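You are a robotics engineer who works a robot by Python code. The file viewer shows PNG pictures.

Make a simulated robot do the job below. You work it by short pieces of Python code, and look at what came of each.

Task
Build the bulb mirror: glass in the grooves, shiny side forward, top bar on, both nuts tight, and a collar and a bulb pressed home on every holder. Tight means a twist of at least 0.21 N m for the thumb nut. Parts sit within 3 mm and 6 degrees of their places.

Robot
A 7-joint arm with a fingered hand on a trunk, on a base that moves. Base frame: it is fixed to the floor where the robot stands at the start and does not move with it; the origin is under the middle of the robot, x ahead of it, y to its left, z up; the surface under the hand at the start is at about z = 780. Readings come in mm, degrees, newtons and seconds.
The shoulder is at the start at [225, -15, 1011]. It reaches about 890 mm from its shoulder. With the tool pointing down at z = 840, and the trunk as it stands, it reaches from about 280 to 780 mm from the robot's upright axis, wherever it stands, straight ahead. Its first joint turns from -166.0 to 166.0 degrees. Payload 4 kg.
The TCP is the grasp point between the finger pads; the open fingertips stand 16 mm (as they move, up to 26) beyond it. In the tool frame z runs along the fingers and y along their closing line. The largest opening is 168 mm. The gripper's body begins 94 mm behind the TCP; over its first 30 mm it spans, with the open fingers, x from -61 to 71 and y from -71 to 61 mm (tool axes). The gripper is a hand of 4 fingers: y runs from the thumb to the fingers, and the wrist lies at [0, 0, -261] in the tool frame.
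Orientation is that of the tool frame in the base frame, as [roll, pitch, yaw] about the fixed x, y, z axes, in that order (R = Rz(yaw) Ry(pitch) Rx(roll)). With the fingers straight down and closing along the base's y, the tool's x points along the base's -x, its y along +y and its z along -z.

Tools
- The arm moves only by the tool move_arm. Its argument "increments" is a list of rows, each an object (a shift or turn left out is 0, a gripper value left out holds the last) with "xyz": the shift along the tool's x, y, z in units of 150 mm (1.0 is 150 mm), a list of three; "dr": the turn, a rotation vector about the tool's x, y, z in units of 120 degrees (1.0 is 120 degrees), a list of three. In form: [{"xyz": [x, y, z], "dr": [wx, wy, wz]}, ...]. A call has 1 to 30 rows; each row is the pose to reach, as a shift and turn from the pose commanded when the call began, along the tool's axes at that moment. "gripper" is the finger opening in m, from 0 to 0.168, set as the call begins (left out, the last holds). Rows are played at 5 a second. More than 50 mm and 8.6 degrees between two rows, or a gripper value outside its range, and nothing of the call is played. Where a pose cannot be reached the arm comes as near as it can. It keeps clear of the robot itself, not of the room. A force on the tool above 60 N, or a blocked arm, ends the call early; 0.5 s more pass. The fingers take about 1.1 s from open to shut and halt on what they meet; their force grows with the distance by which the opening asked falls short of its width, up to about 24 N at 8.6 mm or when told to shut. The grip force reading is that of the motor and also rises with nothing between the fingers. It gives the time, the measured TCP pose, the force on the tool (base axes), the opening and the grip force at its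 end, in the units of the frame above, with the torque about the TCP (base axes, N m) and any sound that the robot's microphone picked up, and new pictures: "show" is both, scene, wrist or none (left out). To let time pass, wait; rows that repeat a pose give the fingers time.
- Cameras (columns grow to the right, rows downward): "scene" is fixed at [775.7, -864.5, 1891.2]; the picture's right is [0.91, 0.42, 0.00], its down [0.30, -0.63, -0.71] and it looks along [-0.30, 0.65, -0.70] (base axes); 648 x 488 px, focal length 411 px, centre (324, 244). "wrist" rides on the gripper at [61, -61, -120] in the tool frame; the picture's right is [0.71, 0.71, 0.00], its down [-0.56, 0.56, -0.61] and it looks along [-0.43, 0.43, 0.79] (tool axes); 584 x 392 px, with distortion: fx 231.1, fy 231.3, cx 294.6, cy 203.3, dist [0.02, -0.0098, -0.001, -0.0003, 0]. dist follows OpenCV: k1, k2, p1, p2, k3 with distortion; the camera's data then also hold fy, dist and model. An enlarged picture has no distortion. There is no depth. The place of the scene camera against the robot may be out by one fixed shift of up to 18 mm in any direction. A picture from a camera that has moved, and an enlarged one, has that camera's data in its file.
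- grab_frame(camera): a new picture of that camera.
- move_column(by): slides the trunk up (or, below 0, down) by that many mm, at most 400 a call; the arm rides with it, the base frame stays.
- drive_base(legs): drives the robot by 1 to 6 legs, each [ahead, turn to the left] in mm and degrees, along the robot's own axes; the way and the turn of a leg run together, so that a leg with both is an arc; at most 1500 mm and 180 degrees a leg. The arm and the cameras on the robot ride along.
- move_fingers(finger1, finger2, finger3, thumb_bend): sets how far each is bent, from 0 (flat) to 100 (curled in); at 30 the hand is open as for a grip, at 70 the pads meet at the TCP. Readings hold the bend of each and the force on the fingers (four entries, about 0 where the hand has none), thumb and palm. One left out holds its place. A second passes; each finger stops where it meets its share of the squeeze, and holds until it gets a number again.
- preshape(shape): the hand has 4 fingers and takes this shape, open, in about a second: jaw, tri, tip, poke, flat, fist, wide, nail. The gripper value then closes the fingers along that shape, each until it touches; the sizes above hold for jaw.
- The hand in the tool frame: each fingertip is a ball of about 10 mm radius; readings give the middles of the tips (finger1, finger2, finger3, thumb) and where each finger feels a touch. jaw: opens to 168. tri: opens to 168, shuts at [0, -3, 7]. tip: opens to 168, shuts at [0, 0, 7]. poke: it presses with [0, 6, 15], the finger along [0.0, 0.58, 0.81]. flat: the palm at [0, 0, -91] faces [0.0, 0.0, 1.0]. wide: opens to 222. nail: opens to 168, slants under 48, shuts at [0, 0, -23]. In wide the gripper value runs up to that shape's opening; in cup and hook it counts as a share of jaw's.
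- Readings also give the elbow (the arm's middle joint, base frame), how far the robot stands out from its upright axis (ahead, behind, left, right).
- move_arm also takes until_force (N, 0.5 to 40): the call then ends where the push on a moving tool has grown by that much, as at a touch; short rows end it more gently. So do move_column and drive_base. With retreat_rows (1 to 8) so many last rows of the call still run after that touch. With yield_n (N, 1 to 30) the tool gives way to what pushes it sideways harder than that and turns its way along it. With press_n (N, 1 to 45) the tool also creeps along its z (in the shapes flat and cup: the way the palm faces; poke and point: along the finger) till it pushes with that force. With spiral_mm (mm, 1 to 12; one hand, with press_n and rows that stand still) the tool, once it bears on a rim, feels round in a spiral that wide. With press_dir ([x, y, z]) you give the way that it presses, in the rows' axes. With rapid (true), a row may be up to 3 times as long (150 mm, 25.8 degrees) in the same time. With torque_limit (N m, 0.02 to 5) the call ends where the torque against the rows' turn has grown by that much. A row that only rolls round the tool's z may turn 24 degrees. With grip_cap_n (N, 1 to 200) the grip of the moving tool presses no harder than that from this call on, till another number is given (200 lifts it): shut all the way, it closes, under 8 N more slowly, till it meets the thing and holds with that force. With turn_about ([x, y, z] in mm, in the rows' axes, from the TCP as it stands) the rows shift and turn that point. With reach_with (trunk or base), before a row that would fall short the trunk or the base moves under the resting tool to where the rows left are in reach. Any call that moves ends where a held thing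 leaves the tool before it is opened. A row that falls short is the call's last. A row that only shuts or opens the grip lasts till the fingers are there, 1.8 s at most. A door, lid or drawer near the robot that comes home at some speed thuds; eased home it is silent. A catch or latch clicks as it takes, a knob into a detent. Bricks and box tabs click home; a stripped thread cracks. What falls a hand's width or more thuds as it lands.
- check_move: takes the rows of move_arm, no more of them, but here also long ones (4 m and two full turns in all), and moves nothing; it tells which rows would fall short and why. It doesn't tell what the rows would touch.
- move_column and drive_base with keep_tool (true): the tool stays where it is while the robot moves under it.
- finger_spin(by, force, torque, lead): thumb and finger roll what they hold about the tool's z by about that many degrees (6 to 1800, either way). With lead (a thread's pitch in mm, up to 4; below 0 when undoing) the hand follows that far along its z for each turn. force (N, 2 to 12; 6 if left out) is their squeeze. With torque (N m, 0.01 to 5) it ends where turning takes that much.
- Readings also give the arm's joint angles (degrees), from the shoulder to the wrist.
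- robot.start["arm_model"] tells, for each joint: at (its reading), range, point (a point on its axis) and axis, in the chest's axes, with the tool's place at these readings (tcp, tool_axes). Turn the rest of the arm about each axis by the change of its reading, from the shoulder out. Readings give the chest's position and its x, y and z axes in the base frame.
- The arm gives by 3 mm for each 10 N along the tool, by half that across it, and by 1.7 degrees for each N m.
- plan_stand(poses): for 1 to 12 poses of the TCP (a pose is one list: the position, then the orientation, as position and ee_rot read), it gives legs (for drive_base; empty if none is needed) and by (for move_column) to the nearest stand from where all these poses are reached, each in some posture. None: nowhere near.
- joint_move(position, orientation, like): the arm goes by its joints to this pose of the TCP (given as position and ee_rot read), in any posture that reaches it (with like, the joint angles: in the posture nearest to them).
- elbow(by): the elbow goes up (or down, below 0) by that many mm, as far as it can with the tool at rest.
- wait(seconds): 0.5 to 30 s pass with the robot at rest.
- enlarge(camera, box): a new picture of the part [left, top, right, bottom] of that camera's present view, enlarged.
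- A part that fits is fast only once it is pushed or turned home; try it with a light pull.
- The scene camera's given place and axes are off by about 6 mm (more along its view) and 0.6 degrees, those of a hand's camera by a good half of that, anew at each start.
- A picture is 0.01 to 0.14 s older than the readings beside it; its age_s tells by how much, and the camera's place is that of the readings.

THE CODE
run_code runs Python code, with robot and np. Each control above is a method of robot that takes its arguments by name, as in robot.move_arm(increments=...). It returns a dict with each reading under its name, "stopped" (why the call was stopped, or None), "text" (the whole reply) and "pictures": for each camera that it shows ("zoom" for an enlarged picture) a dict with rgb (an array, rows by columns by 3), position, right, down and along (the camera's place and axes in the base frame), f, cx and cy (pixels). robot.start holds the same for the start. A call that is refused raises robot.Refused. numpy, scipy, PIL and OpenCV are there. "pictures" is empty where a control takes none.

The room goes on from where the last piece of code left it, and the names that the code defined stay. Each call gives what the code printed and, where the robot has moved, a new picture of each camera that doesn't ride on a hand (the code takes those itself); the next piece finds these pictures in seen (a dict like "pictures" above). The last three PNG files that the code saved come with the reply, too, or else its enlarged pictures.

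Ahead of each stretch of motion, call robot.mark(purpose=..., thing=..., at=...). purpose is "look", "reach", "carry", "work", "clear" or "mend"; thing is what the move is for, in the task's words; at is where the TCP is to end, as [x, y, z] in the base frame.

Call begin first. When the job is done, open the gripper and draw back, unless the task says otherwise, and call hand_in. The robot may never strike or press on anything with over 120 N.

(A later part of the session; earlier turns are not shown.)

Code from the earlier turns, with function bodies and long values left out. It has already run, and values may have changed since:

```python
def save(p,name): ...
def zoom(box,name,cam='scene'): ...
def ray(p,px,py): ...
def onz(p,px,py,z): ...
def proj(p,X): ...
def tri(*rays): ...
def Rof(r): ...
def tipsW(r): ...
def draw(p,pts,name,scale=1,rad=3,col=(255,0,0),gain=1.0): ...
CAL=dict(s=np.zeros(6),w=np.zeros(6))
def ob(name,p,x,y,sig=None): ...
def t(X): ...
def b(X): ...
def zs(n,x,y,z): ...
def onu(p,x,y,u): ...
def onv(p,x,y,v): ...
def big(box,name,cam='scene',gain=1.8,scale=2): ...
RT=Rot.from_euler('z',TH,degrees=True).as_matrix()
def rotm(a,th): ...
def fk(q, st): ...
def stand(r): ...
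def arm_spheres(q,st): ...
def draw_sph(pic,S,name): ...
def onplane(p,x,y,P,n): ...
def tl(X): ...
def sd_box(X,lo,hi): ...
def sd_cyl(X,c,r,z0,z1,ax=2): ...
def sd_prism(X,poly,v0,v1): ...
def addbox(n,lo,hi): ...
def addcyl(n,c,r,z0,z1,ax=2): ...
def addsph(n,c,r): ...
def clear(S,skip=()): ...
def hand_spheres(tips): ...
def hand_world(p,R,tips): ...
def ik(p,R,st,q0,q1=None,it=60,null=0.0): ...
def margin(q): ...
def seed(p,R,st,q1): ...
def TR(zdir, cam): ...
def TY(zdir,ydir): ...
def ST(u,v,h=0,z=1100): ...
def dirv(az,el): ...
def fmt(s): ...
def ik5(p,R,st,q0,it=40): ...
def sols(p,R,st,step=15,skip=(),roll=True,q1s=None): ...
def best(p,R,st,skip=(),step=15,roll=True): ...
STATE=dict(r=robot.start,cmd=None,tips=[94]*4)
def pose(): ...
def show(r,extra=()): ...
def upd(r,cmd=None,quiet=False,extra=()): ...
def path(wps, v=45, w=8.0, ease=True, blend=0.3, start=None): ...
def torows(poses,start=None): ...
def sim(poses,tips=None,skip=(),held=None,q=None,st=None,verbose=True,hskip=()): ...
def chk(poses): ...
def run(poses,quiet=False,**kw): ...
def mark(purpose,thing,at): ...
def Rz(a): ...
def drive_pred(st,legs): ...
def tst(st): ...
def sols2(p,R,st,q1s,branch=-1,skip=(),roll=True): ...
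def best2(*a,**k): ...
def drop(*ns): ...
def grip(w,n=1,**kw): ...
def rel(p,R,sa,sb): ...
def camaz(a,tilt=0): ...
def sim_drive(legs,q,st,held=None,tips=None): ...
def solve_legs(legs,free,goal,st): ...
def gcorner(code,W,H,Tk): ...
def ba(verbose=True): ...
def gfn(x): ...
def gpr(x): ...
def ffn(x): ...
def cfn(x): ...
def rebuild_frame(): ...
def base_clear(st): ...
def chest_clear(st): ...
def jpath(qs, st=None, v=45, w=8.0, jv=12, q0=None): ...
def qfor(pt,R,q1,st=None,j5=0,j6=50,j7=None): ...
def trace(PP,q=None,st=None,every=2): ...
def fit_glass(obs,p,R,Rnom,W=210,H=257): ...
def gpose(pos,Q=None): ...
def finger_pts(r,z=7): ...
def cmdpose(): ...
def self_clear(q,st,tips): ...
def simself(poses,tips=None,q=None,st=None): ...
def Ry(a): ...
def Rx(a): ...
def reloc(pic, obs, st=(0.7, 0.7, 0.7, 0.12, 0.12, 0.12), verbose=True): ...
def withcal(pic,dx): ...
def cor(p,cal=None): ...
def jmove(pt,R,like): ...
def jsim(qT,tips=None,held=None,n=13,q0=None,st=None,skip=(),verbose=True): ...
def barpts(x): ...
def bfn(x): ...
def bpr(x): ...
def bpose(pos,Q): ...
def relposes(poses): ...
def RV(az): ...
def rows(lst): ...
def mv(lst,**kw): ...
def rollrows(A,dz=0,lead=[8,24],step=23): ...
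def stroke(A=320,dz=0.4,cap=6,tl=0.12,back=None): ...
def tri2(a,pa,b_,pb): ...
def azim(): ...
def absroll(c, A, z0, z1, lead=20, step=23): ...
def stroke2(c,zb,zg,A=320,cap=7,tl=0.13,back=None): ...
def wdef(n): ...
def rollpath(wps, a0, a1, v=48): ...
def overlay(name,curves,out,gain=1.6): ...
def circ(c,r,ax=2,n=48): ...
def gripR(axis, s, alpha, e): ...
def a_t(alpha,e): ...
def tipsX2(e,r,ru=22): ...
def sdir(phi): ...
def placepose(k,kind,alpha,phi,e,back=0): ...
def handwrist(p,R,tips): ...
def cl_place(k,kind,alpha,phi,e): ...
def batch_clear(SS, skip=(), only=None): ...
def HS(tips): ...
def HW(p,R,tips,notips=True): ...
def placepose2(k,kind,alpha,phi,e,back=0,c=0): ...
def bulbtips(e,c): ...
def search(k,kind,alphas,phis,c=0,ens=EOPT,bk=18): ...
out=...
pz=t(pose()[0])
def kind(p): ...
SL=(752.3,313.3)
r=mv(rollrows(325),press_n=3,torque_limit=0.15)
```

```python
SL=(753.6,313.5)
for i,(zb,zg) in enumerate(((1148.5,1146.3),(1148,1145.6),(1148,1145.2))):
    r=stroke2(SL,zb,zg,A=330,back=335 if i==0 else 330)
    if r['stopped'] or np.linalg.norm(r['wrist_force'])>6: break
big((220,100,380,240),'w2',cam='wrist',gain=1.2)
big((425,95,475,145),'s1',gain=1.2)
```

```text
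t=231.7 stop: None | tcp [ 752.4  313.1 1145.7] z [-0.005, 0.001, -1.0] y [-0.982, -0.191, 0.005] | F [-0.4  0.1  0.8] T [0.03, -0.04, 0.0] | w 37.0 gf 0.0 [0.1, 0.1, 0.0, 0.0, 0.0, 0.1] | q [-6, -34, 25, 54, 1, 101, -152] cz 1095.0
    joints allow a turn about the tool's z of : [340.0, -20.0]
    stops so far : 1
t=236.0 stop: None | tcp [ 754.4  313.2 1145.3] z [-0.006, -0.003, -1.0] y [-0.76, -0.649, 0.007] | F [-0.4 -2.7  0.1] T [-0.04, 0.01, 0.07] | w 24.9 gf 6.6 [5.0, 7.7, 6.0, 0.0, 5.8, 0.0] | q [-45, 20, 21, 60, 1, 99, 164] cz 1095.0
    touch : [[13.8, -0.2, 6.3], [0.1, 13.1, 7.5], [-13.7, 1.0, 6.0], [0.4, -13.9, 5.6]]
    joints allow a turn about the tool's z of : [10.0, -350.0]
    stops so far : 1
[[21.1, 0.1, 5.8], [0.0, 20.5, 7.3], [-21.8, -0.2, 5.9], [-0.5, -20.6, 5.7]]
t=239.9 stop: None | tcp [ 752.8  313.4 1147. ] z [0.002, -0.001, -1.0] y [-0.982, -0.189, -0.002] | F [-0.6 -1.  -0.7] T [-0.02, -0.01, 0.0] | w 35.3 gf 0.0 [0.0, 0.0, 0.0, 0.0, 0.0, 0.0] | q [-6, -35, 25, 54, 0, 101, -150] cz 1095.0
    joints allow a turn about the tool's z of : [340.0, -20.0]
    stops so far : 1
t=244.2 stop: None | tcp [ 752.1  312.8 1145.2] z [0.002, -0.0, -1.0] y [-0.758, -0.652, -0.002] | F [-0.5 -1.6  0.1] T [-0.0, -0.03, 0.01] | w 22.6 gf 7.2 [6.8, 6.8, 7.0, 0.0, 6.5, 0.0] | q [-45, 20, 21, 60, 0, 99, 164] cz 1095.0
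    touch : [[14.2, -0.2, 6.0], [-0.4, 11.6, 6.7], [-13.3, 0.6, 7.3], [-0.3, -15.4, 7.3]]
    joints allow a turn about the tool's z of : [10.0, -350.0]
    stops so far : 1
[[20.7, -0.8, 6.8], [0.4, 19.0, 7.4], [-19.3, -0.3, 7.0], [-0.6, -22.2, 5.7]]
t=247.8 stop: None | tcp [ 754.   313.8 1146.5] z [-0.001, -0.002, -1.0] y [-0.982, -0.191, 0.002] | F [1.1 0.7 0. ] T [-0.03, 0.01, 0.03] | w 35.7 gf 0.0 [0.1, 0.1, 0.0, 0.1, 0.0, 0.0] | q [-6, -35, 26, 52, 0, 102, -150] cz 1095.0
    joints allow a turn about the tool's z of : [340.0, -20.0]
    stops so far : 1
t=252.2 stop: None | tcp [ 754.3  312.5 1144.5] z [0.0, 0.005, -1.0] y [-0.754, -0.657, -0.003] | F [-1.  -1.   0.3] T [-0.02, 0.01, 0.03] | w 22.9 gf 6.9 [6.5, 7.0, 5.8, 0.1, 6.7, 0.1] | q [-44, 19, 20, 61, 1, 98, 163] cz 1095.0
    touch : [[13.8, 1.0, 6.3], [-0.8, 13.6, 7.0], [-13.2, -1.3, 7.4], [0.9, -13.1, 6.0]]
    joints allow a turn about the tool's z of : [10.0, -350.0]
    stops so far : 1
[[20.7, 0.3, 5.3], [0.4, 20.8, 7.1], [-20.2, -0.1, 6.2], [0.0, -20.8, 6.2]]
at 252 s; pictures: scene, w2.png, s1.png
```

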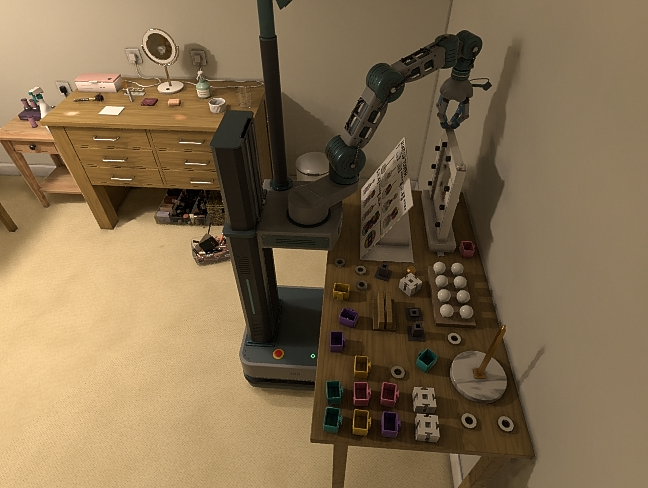

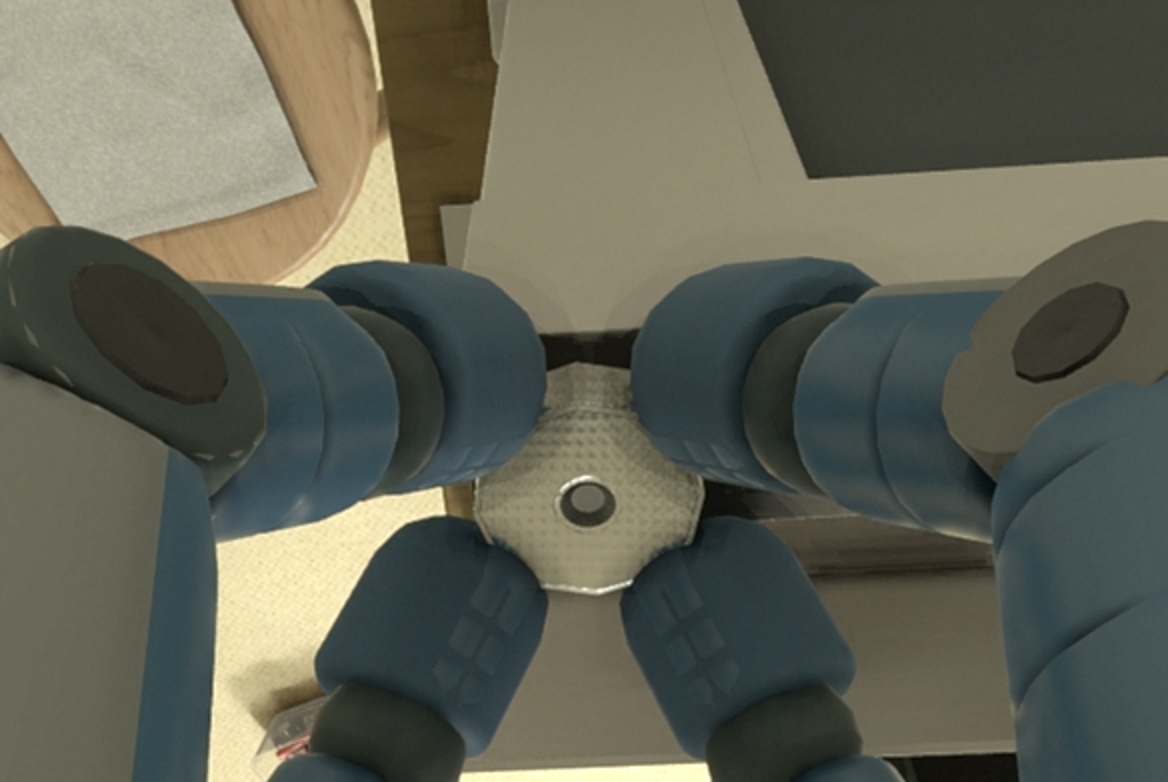

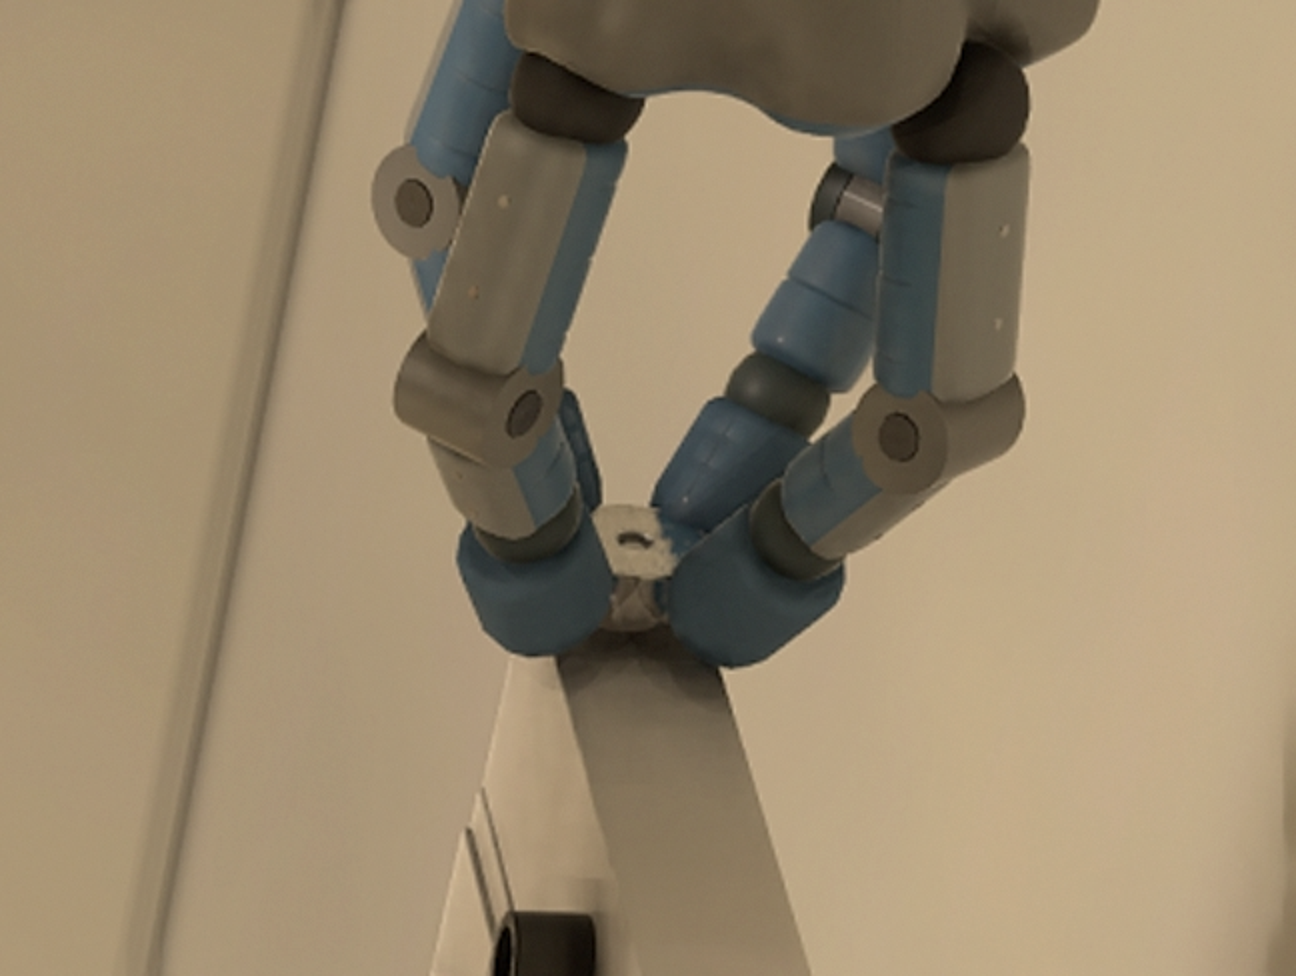

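```python
r=stroke2(SL,1147.5,1144.6,A=330,back=335,cap=13,tl=0.2)
big((220,100,380,240),'w2',cam='wrist',gain=1.2)
```

```text
t=255.9 stop: None | tcp [ 753.2  315.  1147.6] z [0.002, -0.007, -1.0] y [-0.961, -0.276, 0.0] | F [ 0.   0.3 -0.2] T [-0.01, -0.01, 0.0] | w 34.5 gf 0.1 [0.0, 0.1, 0.1, 0.0, 0.1, 0.1] | q [-6, -34, 26, 53, -2, 102, -154] cz 1095.0
    joints allow a turn about the tool's z of : [340.0, -20.0]
    stops so far : 1
t=260.1 stop: stopped in row 16: the torque grew by the amount asked; the commanded pose is now the measured one | tcp [ 753.   312.6 1145.2] z [0.002, -0.002, -1.0] y [0.035, -0.999, 0.002] | F [ 1.6 -1.1  0.5] T [-0.03, -0.04, 0.05] | w 22.9 gf 12.6 [12.4, 12.6, 11.4, 0.1, 12.4, 0.0] | q [-36, 8, 19, 63, -1, 98, 117] cz 1095.3
    touch : [[14.8, -0.5, 6.5], [-0.2, 12.8, 6.7], [-13.1, -0.2, 5.7], [-0.6, -13.3, 6.0]]
    joints allow a turn about the tool's z of : [60.0, -300.0]
    stops so far : 1
    stopped in row 16 : the torque grew by the amount asked; the commanded pose is now the measured one
[[20.9, 0.0, 6.8], [0.3, 19.9, 7.6], [-20.6, 0.2, 6.0], [-0.2, -20.3, 5.7]]
at 260 s; pictures: scene, w2.png
```

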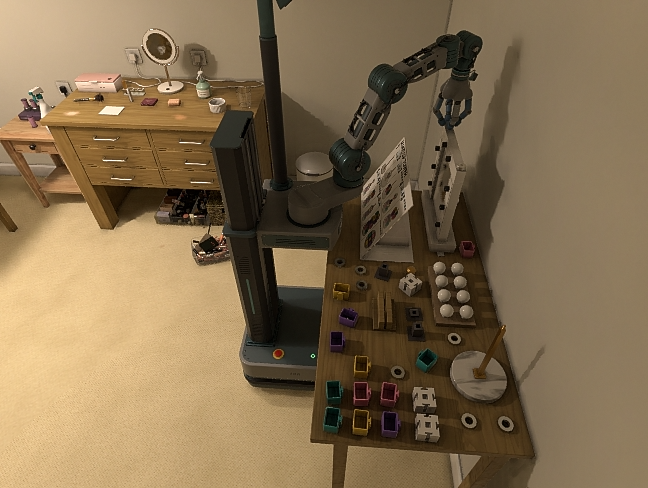

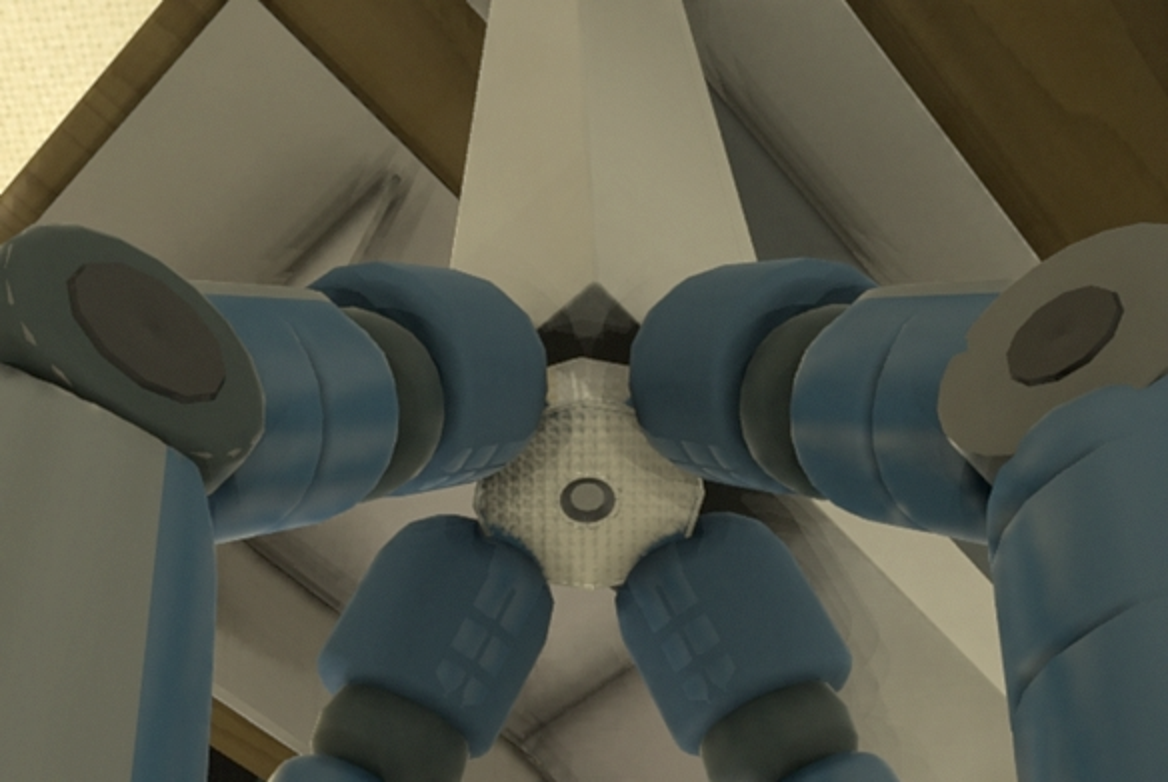

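```python
r=mv([(0,0,0,0,0,a) for a in range(3,56,3)],gripper=0.0,grip_cap_n=15,torque_limit=0.27)
print(r['fingertips'],r['touch'])
big((220,100,380,240),'w2',cam='wrist',gain=1.2)
```

```text
t=261.1 stop: stopped in row 4: the torque grew by the amount asked; the commanded pose is now the measured one | tcp [ 753.   312.6 1145.1] z [-0.0, -0.0, -1.0] y [-0.054, -0.999, 0.0] | F [ 0.3 -1.1  0.2] T [-0.03, 0.01, 0.22] | w 23.8 gf 15.0 [14.5, 15.3, 13.8, 0.0, 14.5, 0.0] | q [-37, 9, 19, 63, -1, 98, 122] cz 1095.2
    touch : [[14.2, 1.1, 7.2], [-1.3, 12.5, 6.4], [-12.2, -1.4, 6.0], [0.6, -13.9, 4.9]]
    joints allow a turn about the tool's z of : [50.0, -310.0]
    stops so far : 1
    stopped in row 4 : the torque grew by the amount asked; the commanded pose is now the measured one
[[20.9, 0.0, 6.8], [0.3, 19.9, 7.6], [-19.2, 0.4, 5.5], [0.0, -20.2, 6.2]] [[14.2, 1.1, 7.2], [-1.3, 12.5, 6.4], [-12.2, -1.4, 6.0], [0.6, -13.9, 4.9]]
at 261 s; pictures: scene, w2.png
```

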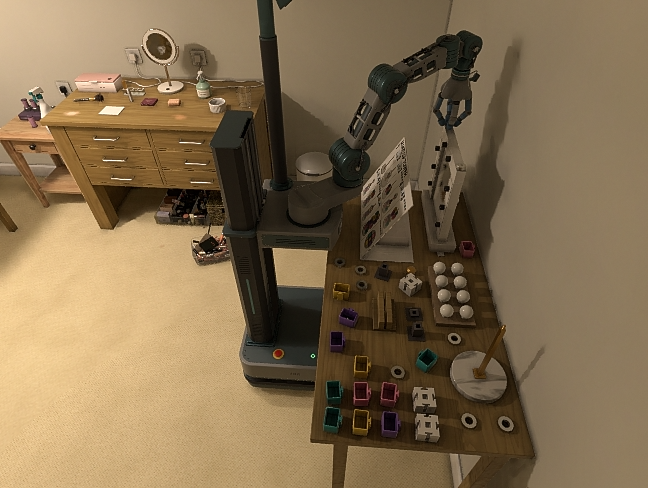

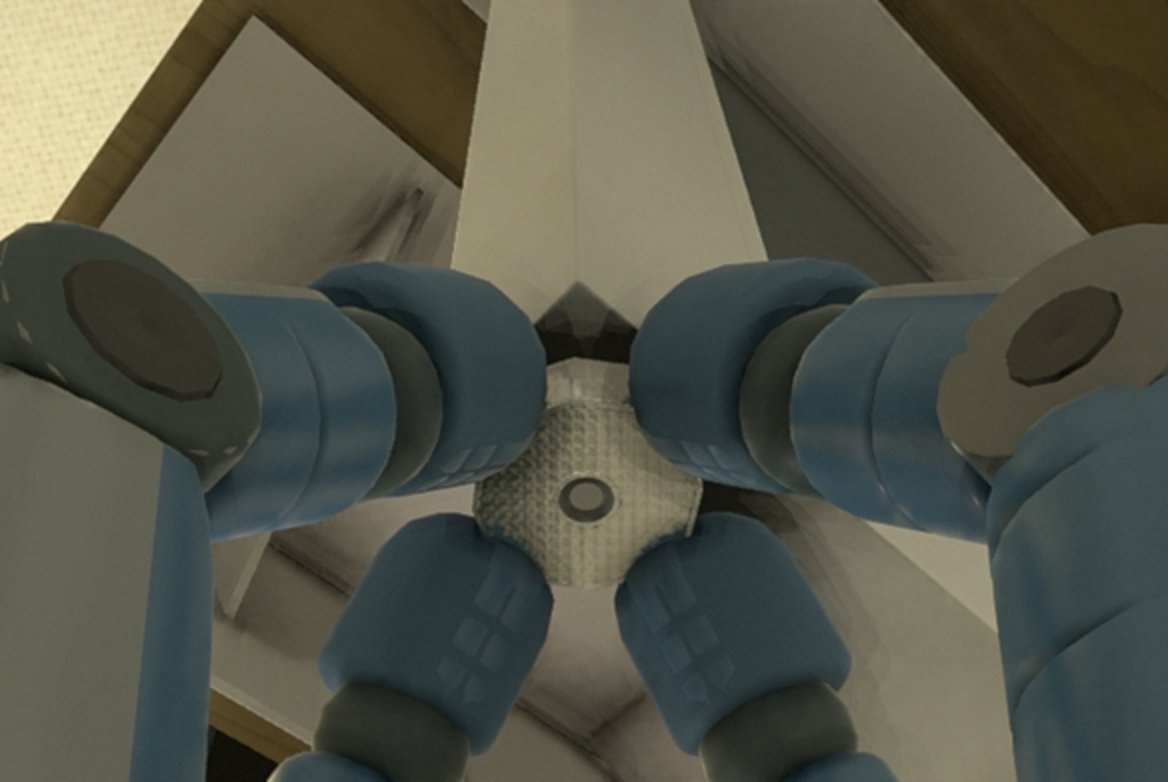

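```python
r=mv([(0,0,0,0,0,a) for a in (2,4,6,8)],torque_limit=0.2)
print(r['wrist_torque'])
```

```text
t=262.4 stop: stopped in row 4: the torque grew by the amount asked; the commanded pose is now the measured one | tcp [ 752.8  312.5 1145.1] z [0.001, -0.004, -1.0] y [-0.139, -0.99, 0.003] | F [-0.1  0.1  0.6] T [-0.0, -0.03, 0.37] | w 23.9 gf 14.8 [15.4, 15.8, 14.4, 0.0, 14.8, 0.0] | q [-37, 10, 19, 63, -2, 98, 127] cz 1095.2
    touch : [[14.9, 1.2, 7.2], [-1.4, 12.6, 6.9], [-13.2, -0.3, 6.0], [1.5, -14.7, 5.2]]
    joints allow a turn about the tool's z of : [50.0, -310.0]
    stops so far : 1
    stopped in row 4 : the torque grew by the amount asked; the commanded pose is now the measured one
[0.01, -0.03, 0.37]
at 262 s; pictures: scene
```

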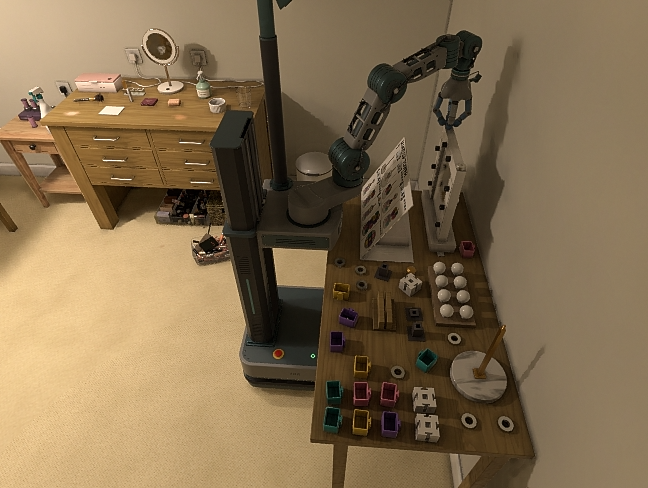

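```python
mark('clear','thumb nut',(*SL,1170))
r=grip(0.036,n=1); STATE['tips']=[27]*4
mark('reach','thumb nut',(753,43,1145.5))
a0=azim(); print(a0)
P=path([((753,310,1172),RV(a0)),((753,60,1175),RV(15)),((753,43,1160),RV(12))],v=45,w=8)
sim(P[1:],tips=[27]*4)
r=run(P)
big((220,100,380,240),'w2',cam='wrist',gain=1.2)
```

```text
t=263.4 stop: None | tcp [ 752.8  312.7 1144.9] z [0.001, -0.004, -1.0] y [-0.151, -0.988, 0.003] | F [ 0.2 -0.6 -0.1] T [0.02, -0.02, 0.0] | w 38.1 gf 0.1 [0.0, 0.1, 0.0, 0.0, 0.1, 0.0] | q [-37, 10, 19, 63, -2, 98, 128] cz 1095.2
    mean force : [0.24, -0.28, 0.43]
    joints allow a turn about the tool's z of : [50.0, -310.0]
    stops so far : 1
    fingertips [[28.2, -0.2, 7.8], [0.4, 28.0, 6.9], [-27.4, -0.1, 6.5], [-0.5, -27.8, 5.7]]
36.29969456775749
sim rows 8 err 0.0002 margin 12 arm (73.6, 'card', 2, 7) hand (10.2, 'nutR', 37, 7) held  q [-19, 25, 3, 81, 0, 96, 117]
t=265.6 stop: None | tcp [ 751.7   44.2 1158.6] z [0.0, 0.004, -1.0] y [-0.542, -0.841, -0.003] | F [ 0.1 -0.2  1. ] T [0.01, 0.01, -0.03] | w 35.8 gf 0.1 [0.1, 0.0, 0.0, 0.1, 0.0, 0.1] | q [-18, 24, 2, 82, 2, 96, 115] cz 1095.2
    joints allow a turn about the tool's z of : [60.0, -310.0]
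    stops so far : 1
at 266 s; pictures: scene, w2.png
```

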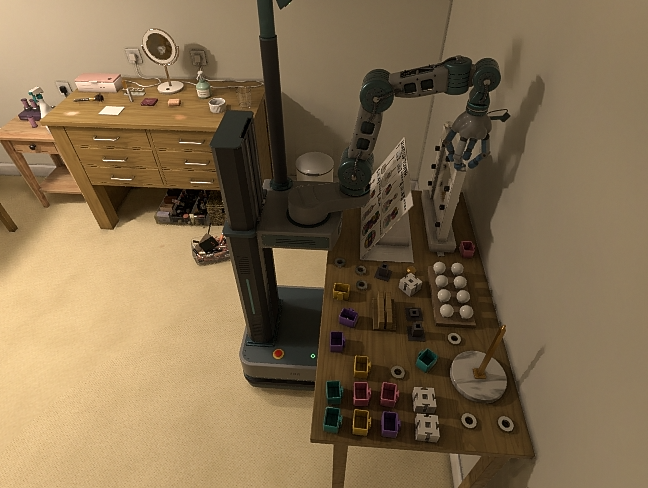

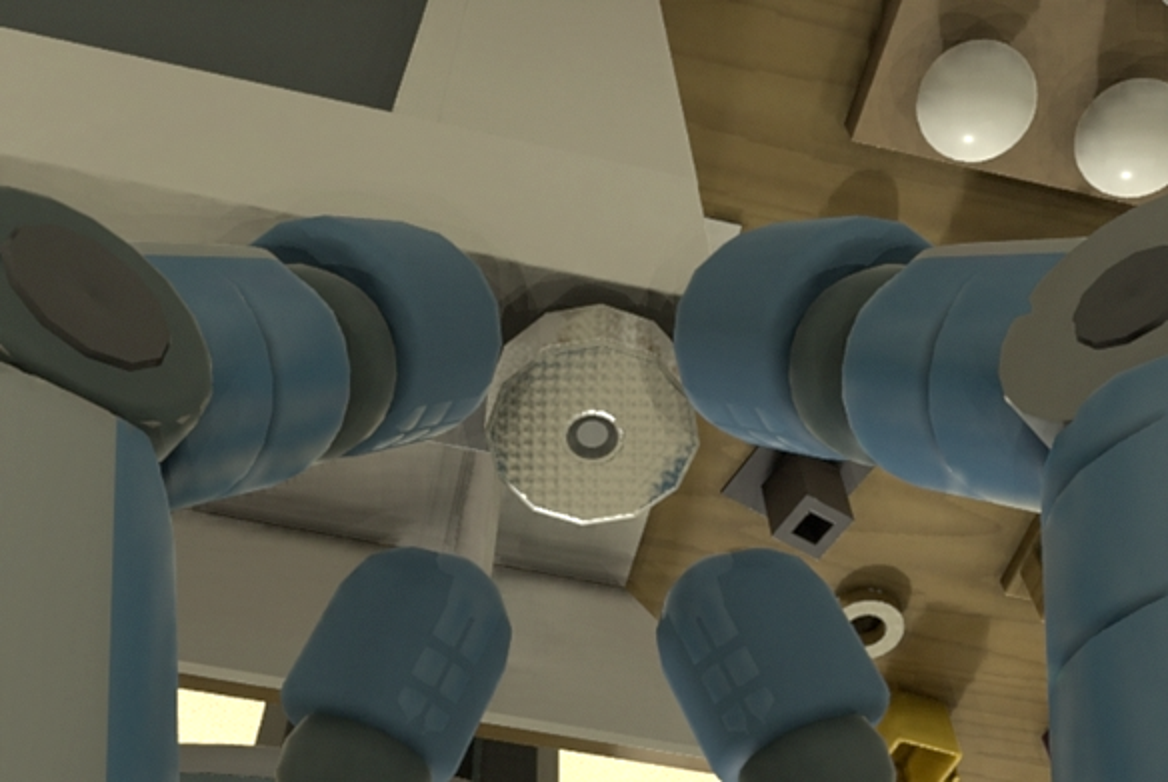

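```python
c=zs('w2',592,433,1138); print(c)
r=run(path([((c[0]+0.5,c[1],1145.6),RV(12))],v=12,w=8))
big((220,100,380,240),'w1',cam='wrist',gain=1.2)
mark('work','thumb nut',(753,43,1145.5))
r=mv([(0,0,0),(0,0,0)]+[(0,0,0,0,0,a) for a in range(2,41,2)],gripper=0.0,grip_cap_n=15,torque_limit=0.36)
big((220,100,380,240),'w2',cam='wrist',gain=1.2)
```

```text
[ 752.1   42.7 1138. ]
t=266.8 stop: None | tcp [ 754.8   43.3 1147.3] z [-0.0, -0.004, -1.0] y [-0.549, -0.836, 0.003] | F [-0.6  0.1 -0.1] T [0.02, 0.0, 0.0] | w 35.8 gf 0.1 [0.1, 0.0, 0.0, 0.0, 0.0, 0.0] | q [-19, 26, 2, 84, -3, 93, 119] cz 1095.2
    joints allow a turn about the tool's z of : [60.0, -310.0]
    stops so far : 1
t=271.3 stop: stopped in row 15: the torque grew by the amount asked; the commanded pose is now the measured one | tcp [ 753.6   42.7 1147.1] z [-0.001, -0.001, -1.0] y [-0.811, -0.585, 0.002] | F [0.2 1.2 1.6] T [-0.03, -0.02, 0.23] | w 21.9 gf 15.0 [11.7, 13.3, 13.1, 0.1, 14.5, 0.1] | q [-22, 30, 4, 83, -2, 94, 138] cz 1095.2
    touch : [[12.3, -0.2, 8.6], [0.2, 13.7, 8.3], [-15.3, 0.6, 8.1], [-0.1, -13.2, 8.7]]
    joints allow a turn about the tool's z of : [40.0, -330.0]
    stops so far : 1
    stopped in row 15 : the torque grew by the amount asked; the commanded pose is now the measured one
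at 271 s; pictures: scene, w1.png, w2.png
```

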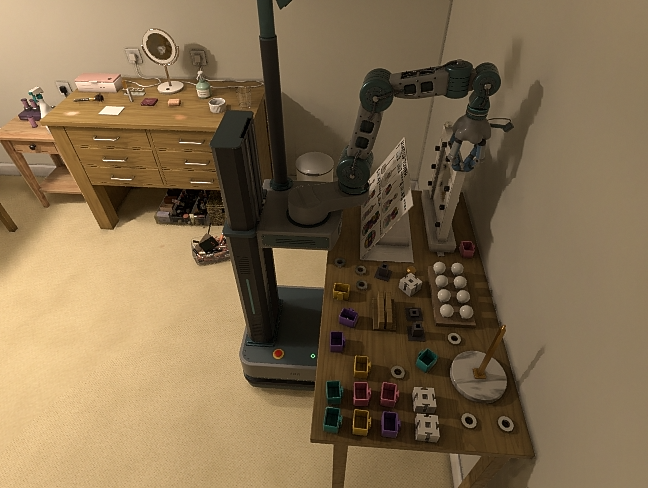

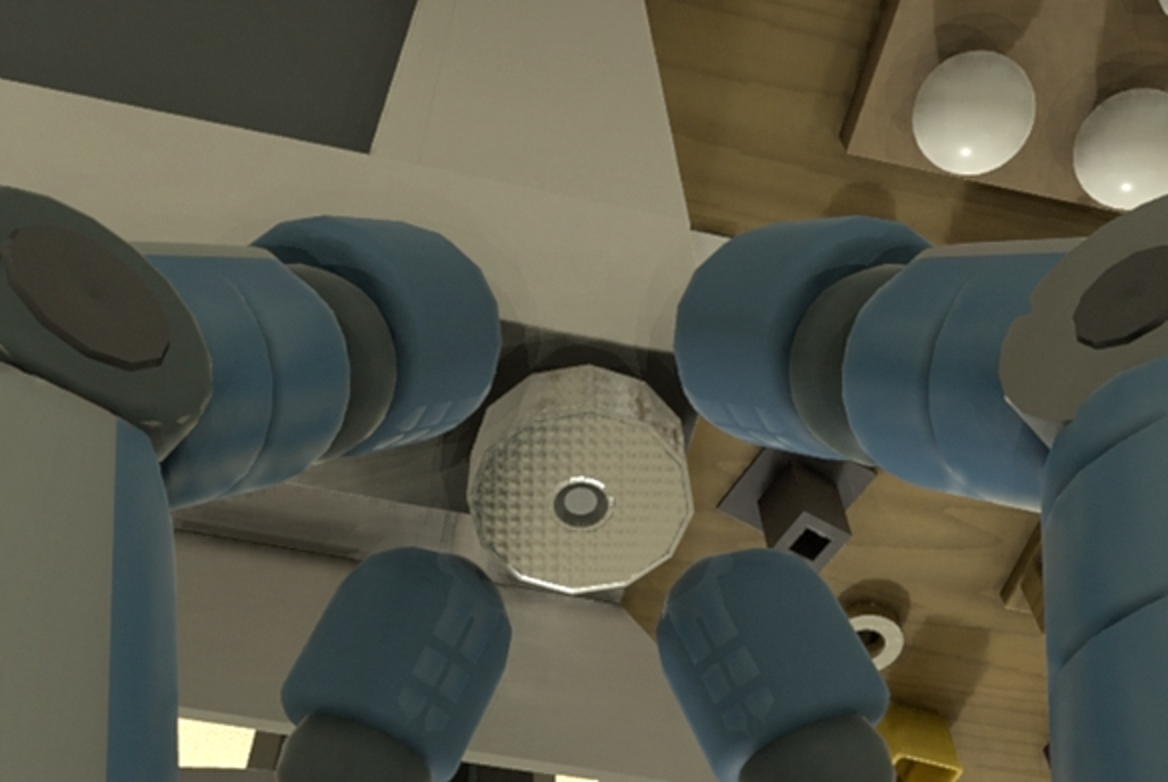

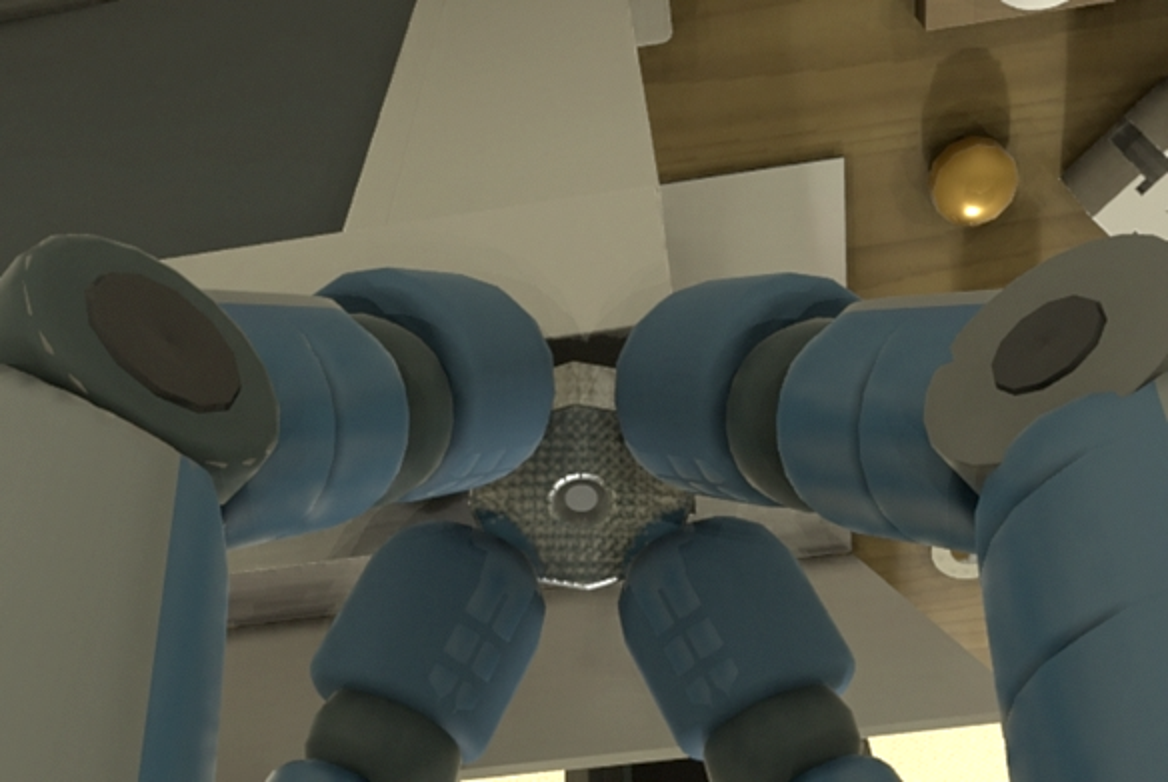

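```python
a0=azim(); print(a0)
P=path([((753,43,1172),RV(a0+5)),((690,110,1160),RV(55)),((658,150,1110),RV(85)),((652,155,1040),RV(90))],v=45,w=8.4)
sim(P[1:],tips=[12]*4); trace(P)
for u in (650,645,640,635,630): print(u,clear(hand_world(b(np.array([u,155,1040.])),RV(90),[12]*4))[:2])
```

```text
-9.20004363325346
sim rows 14 err 0.0002 margin 17 arm (75.0, 'card', 2, 0) hand (14.0, 'card', 25, 13) held  q [-23, 8, -17, 125, 0, 72, 60]
0 [ 753.   43. 1165.] [-20.  28.   4.  79.  -0.  97. 133.] tilt 0
2 [ 739.   58. 1169.] [-20.  25.   1.  82.  -0.  97. 121.] tilt 0
4 [ 722.   76. 1166.] [-21.  23.  -4.  87.  -0.  96. 108.] tilt nan
6 [ 704.   95. 1163.] [-21.  19.  -8.  92.  -0.  96.  95.] tilt nan
8 [ 687.  114. 1154.] [-22.  16. -11.  98.  -0.  94.  83.] tilt 0
10 [ 670.  136. 1128.] [-22.  12. -15. 106.  -1.  89.  72.] tilt nan
12 [ 656.  152. 1081.] [-23.   9. -18. 118.  -0.  80.  62.] tilt 0
14 [ 652.  155. 1040.] [-23.   8. -17. 125.   0.  72.  60.] tilt 0
650 [(12.2, 'card', 25), (26.3, 'hT1', 12)]
645 [(7.7, 'card', 35), (31.3, 'hT1', 12)]
640 [(3.7, 'card', 35), (36.2, 'hT1', 12)]
635 [(0.4, 'card', 25), (41.2, 'hT1', 12)]
630 [(-4.5, 'card', 26), (46.2, 'hT1', 12)]
at 271 s; pictures: none, as the robot has not moved
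```

```python
mark('clear','thumb nut',(753,43,1172))
r=grip(0.036,n=1)
big((380,125,430,195),'k0',gain=1.2)
P=path([((753,43,1172),RV(a0+5)),((690,110,1160),RV(55)),((658,150,1110),RV(85)),((648,155,1040),RV(90))],v=45,w=8.4)
r=run(P[:3])
mark('look','card in front of the holders',(634,155,1040))
r=run(P[3:],gripper=0.008); STATE['tips']=[12]*4
r=run(path([((626,155,1040),RV(90))],v=2.5,w=8,ease=False),until_force=3)
print(r['touch'])
big((380,125,430,195),'k1',gain=1.2)
big((150,60,450,260),'w2',cam='wrist',gain=1.3)
```

```text
t=272.5 stop: None | tcp [ 753.7   42.4 1146.6] z [-0.003, -0.002, -1.0] y [-0.814, -0.581, 0.003] | F [0.9 0.1 0.6] T [0.02, -0.01, -0.02] | w 36.5 gf 0.0 [0.1, 0.1, 0.0, 0.1, 0.0, 0.1] | q [-22, 30, 4, 83, -2, 94, 138] cz 1095.2
    mean force : [-0.3, 0.33, 0.53]
    joints allow a turn about the tool's z of : [40.0, -330.0]
    stops so far : 1
    fingertips [[27.3, -0.3, 5.6], [-0.1, 27.6, 7.2], [-27.6, 0.4, 6.0], [-0.3, -27.7, 7.3]]
t=273.6 stop: None | tcp [ 739.1   57.8 1170. ] z [0.002, 0.005, -1.0] y [-0.589, -0.808, -0.005] | F [-0.5  0.1  0.2] T [0.01, 0.01, 0.03] | w 36.1 gf 0.0 [0.0, 0.0, 0.1, 0.0, 0.0, 0.0] | q [-20, 25, 0, 82, 2, 98, 120] cz 1095.2
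    joints allow a turn about the tool's z of : [60.0, -320.0]
    stops so far : 1
t=276.7 stop: None | tcp [ 649.9  155.7 1040.6] z [-0.005, 0.0, -1.0] y [0.706, -0.708, -0.003] | F [ 0.8  0.2 -0.2] T [0.01, -0.04, -0.04] | w 7.7 gf 0.0 [0.0, 0.1, 0.0, 0.0, 0.0, 0.1] | q [-11, -13, -17, 125, 0, 72, 69] cz 1095.5
    joints allow a turn about the tool's z of : [120.0, -250.0]
    stops so far : 1
t=278.8 stop: stopped in row 8: the force on the tool changed by as much as was asked; the commanded pose now lies on the row's line, as far along as the tool got | tcp [ 634.4  154.6 1039.9] z [-0.006, 0.001, -1.0] y [0.706, -0.708, -0.005] | F [ 0.4 -0.4  0.5] T [-0.03, 0.02, -0.01] | w 7.7 gf 0.0 [0.0, 0.0, 0.4, 0.0, 0.8, 0.0] | q [-11, -14, -20, 128, 0, 73, 70] cz 1095.4
    touch : [None, None, [-32.9, -5.6, -3.5], [-4.5, -33.6, -4.5]]
    joints allow a turn about the tool's z of : [120.0, -260.0]
    stops so far : 1
    stopped in row 8 : the force on the tool changed by as much as was asked; the commanded pose now lies on the row's line, as far along as the tool got
[None, None, [-32.9, -5.6, -3.5], [-4.5, -33.6, -4.5]]
at 279 s; pictures: scene, k0.png, k1.png, w2.png
```

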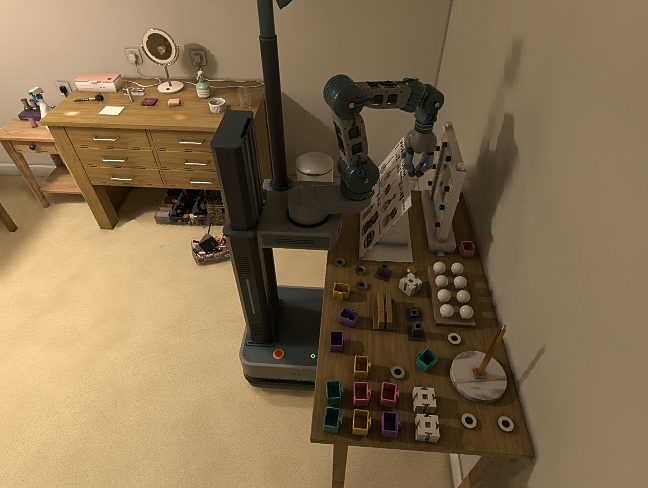

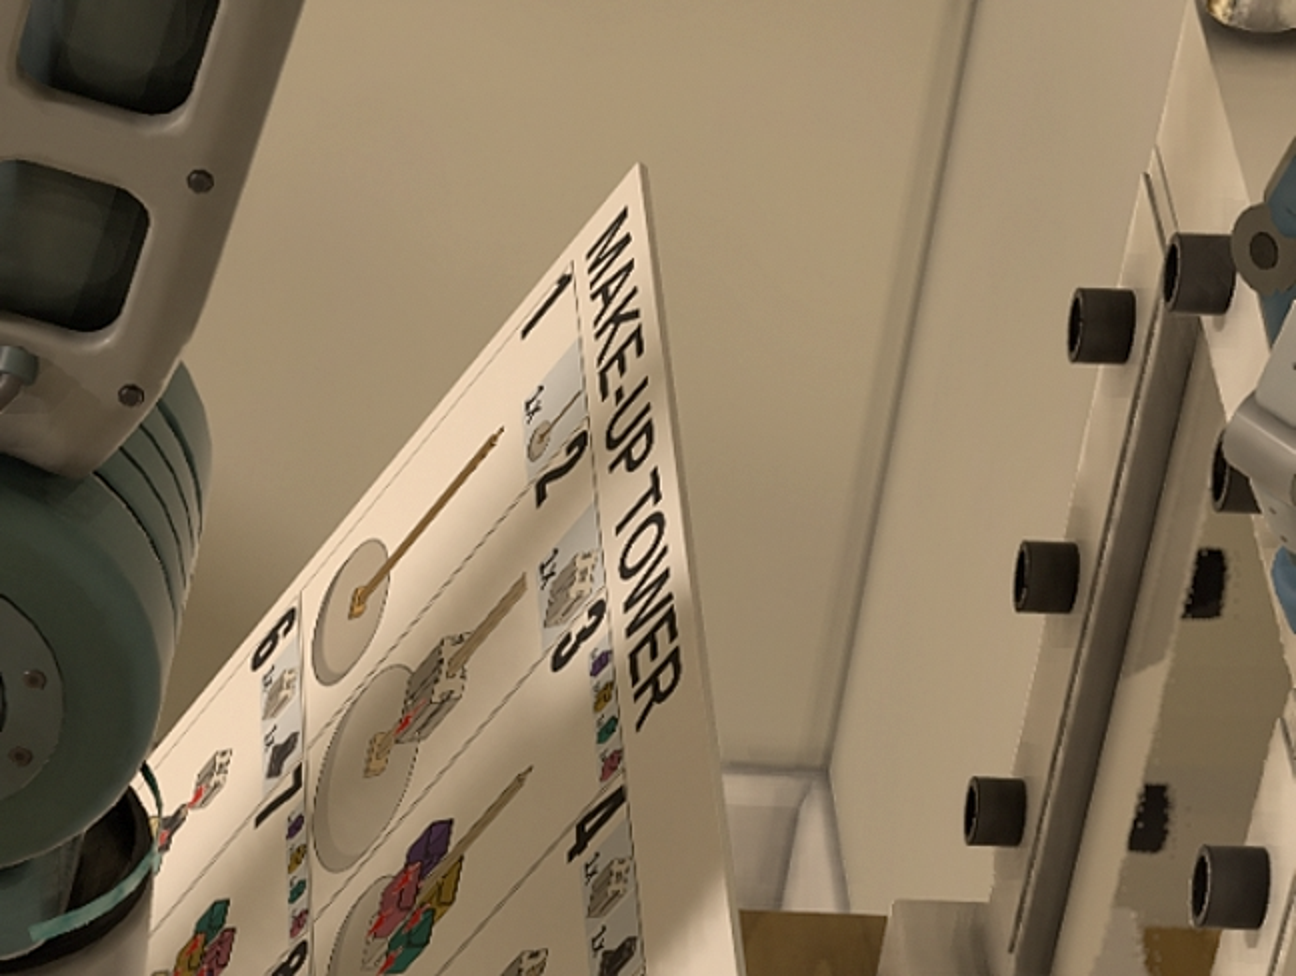

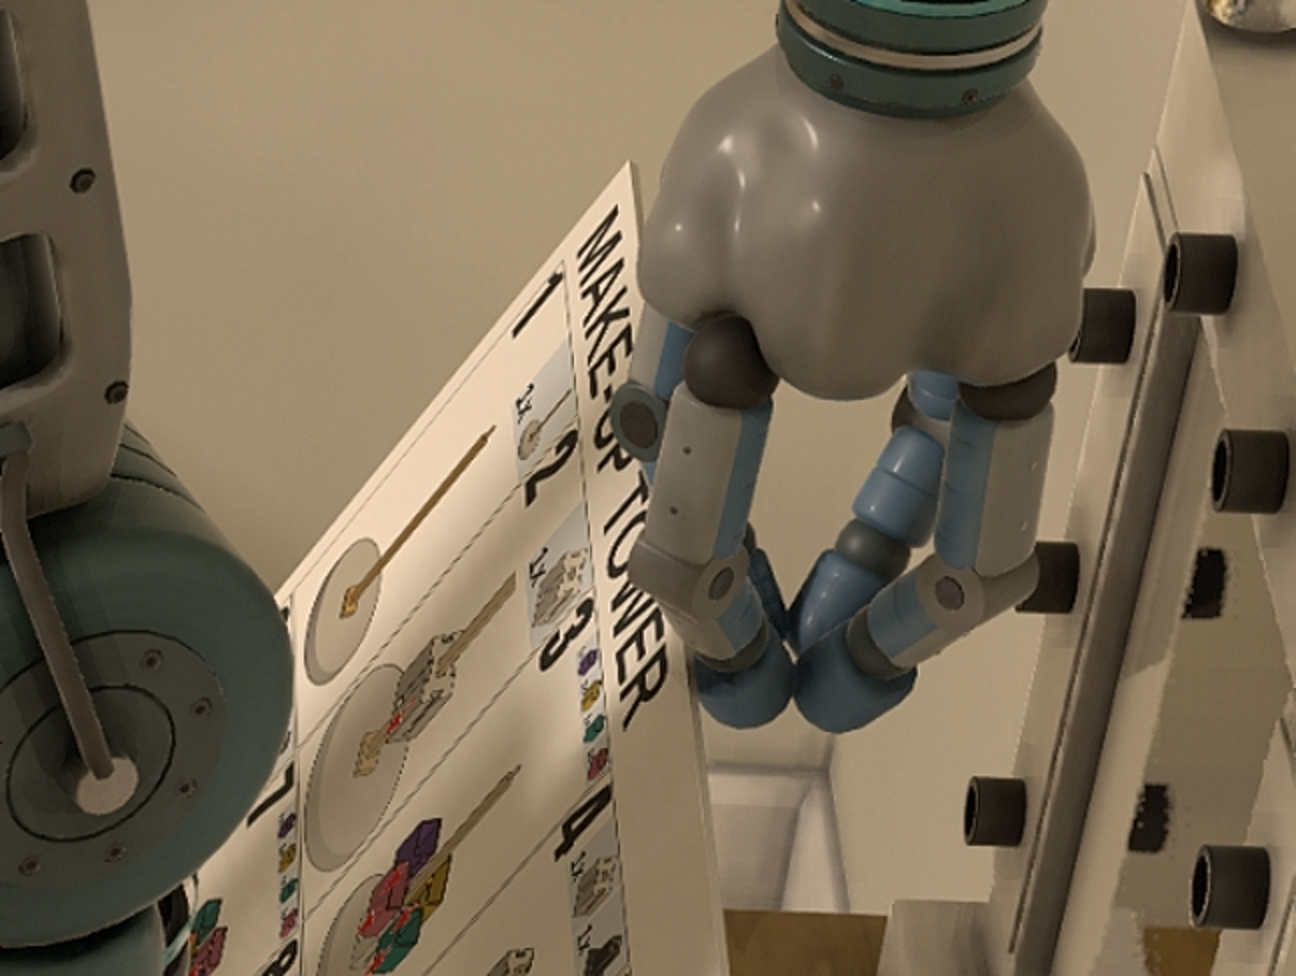

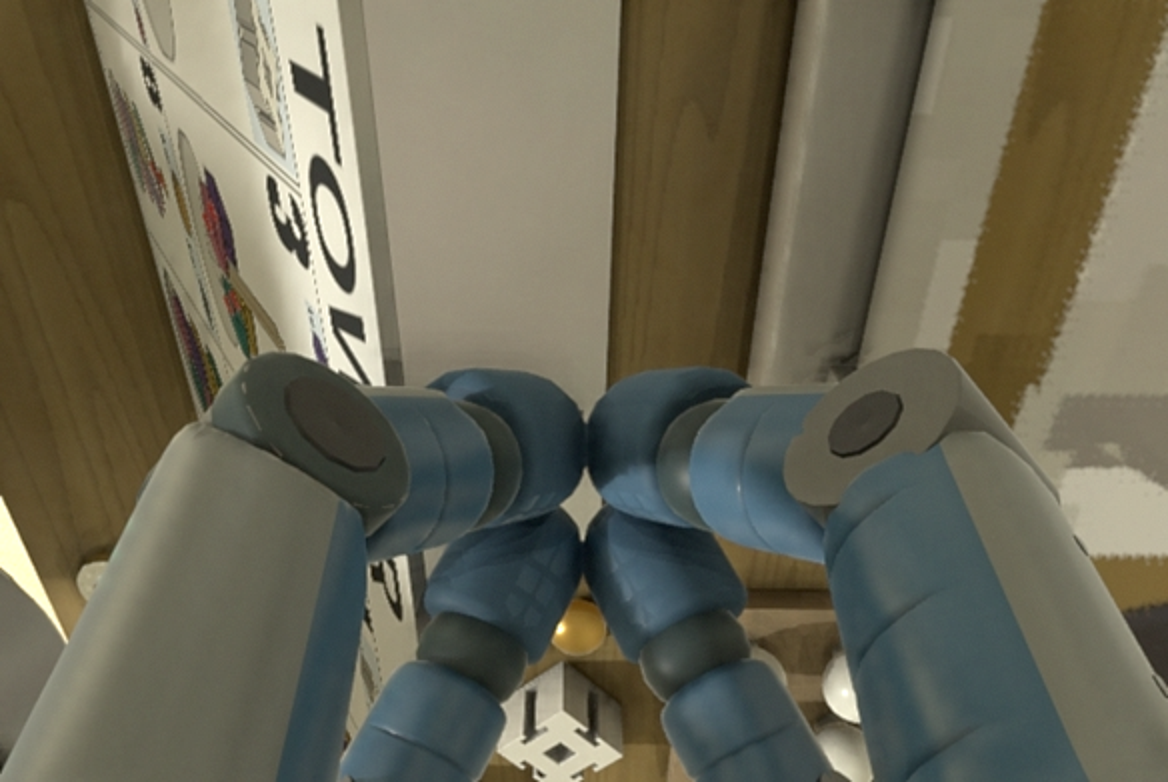

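```python
am=robot.start['arm_model']
for j in (am['joints'] if isinstance(am,dict) and 'joints' in am else am): print(j)
if isinstance(am,dict): print({k:v for k,v in am.items() if k!='joints'})
r=STATE['r']; st=stand(r); q=np.array(r['joint angles'])
out=fk(q,st); print([np.shape(o) for o in out])
print(t(np.array(out[2])).round(0)); print((np.array(out[3])@RT).round(2))
print(np.c_[t(arm_spheres(q,st)[:,:3]),arm_spheres(q,st)[:,3]].round(0))
big((345,125,475,275),'s4',gain=1.3)
```

```text
at
range
point
axis
slides
tcp
tool_axes
{'at': [5.12, -61.19, -15.37, 82.54, 0.01, 112.83, -33.93], 'range': [[-164.0, 164.0], [-135.0, 135.0], [-84.0, 118.0], [2.0, 147.0], [-84.0, 84.0], [-115.0, 115.0], [-172.0, 172.0]], 'point': [[60.0, -0.1, -159.7], [225.3, -14.9, -79.7], [225.3, -14.9, 0.1], [205.9, -43.8, 262.5], [306.9, 106.3, 377.7], [345.4, 163.6, 406.8], [345.4, 163.6, 336.8]], 'axis': [[0.0, 0.0001, -1.0], [0.0, 0.0001, -1.0], [-0.8298, 0.5581, 0.0], [-0.8298, 0.5581, 0.0], [0.2166, 0.322, -0.9216], [-0.8297, 0.5582, 0.0001], [0.0, 0.0001, -1.0]], 'slides': [False, False, False, False, False, False, False], 'tcp': [345.4, 163.6, 146.0], 'tool_axes': [[-1.0, 0.0, 0.0], [0.0, 1.0, 0.0001], [0.0, 0.0001, -1.0]]}
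Traceback (most recent call last):
  File "code144", line 5, in <module>
    out=fk(q,st); print([np.shape(o) for o in out])
                         ~~~~~~~~^^^
ValueError: setting an array element with a sequence. The requested array has an inhomogeneous shape after 3 dimensions. The detected shape was (7, 2, 3) + inhomogeneous part.
at 279 s; pictures: none, as the robot has not moved
```

```python
print(t(np.array(out[2])).round(0)); print((np.array(out[3])@RT).round(2))
A_=arm_spheres(q,st); print(np.c_[t(A_[:,:3]),A_[:,3]].round(0))
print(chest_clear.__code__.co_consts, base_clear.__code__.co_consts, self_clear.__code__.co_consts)
big((345,125,475,275),'s4',gain=1.3)
```

```text
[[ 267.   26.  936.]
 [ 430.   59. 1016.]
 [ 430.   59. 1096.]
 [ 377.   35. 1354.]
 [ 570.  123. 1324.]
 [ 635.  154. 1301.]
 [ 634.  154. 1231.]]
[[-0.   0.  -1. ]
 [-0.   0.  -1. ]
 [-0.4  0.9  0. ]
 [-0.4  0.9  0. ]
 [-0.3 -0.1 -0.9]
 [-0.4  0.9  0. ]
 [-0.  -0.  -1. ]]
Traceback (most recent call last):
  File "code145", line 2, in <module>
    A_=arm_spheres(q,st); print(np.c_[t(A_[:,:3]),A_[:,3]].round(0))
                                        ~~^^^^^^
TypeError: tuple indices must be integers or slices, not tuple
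at 279 s; pictures: none, as the robot has not moved
```

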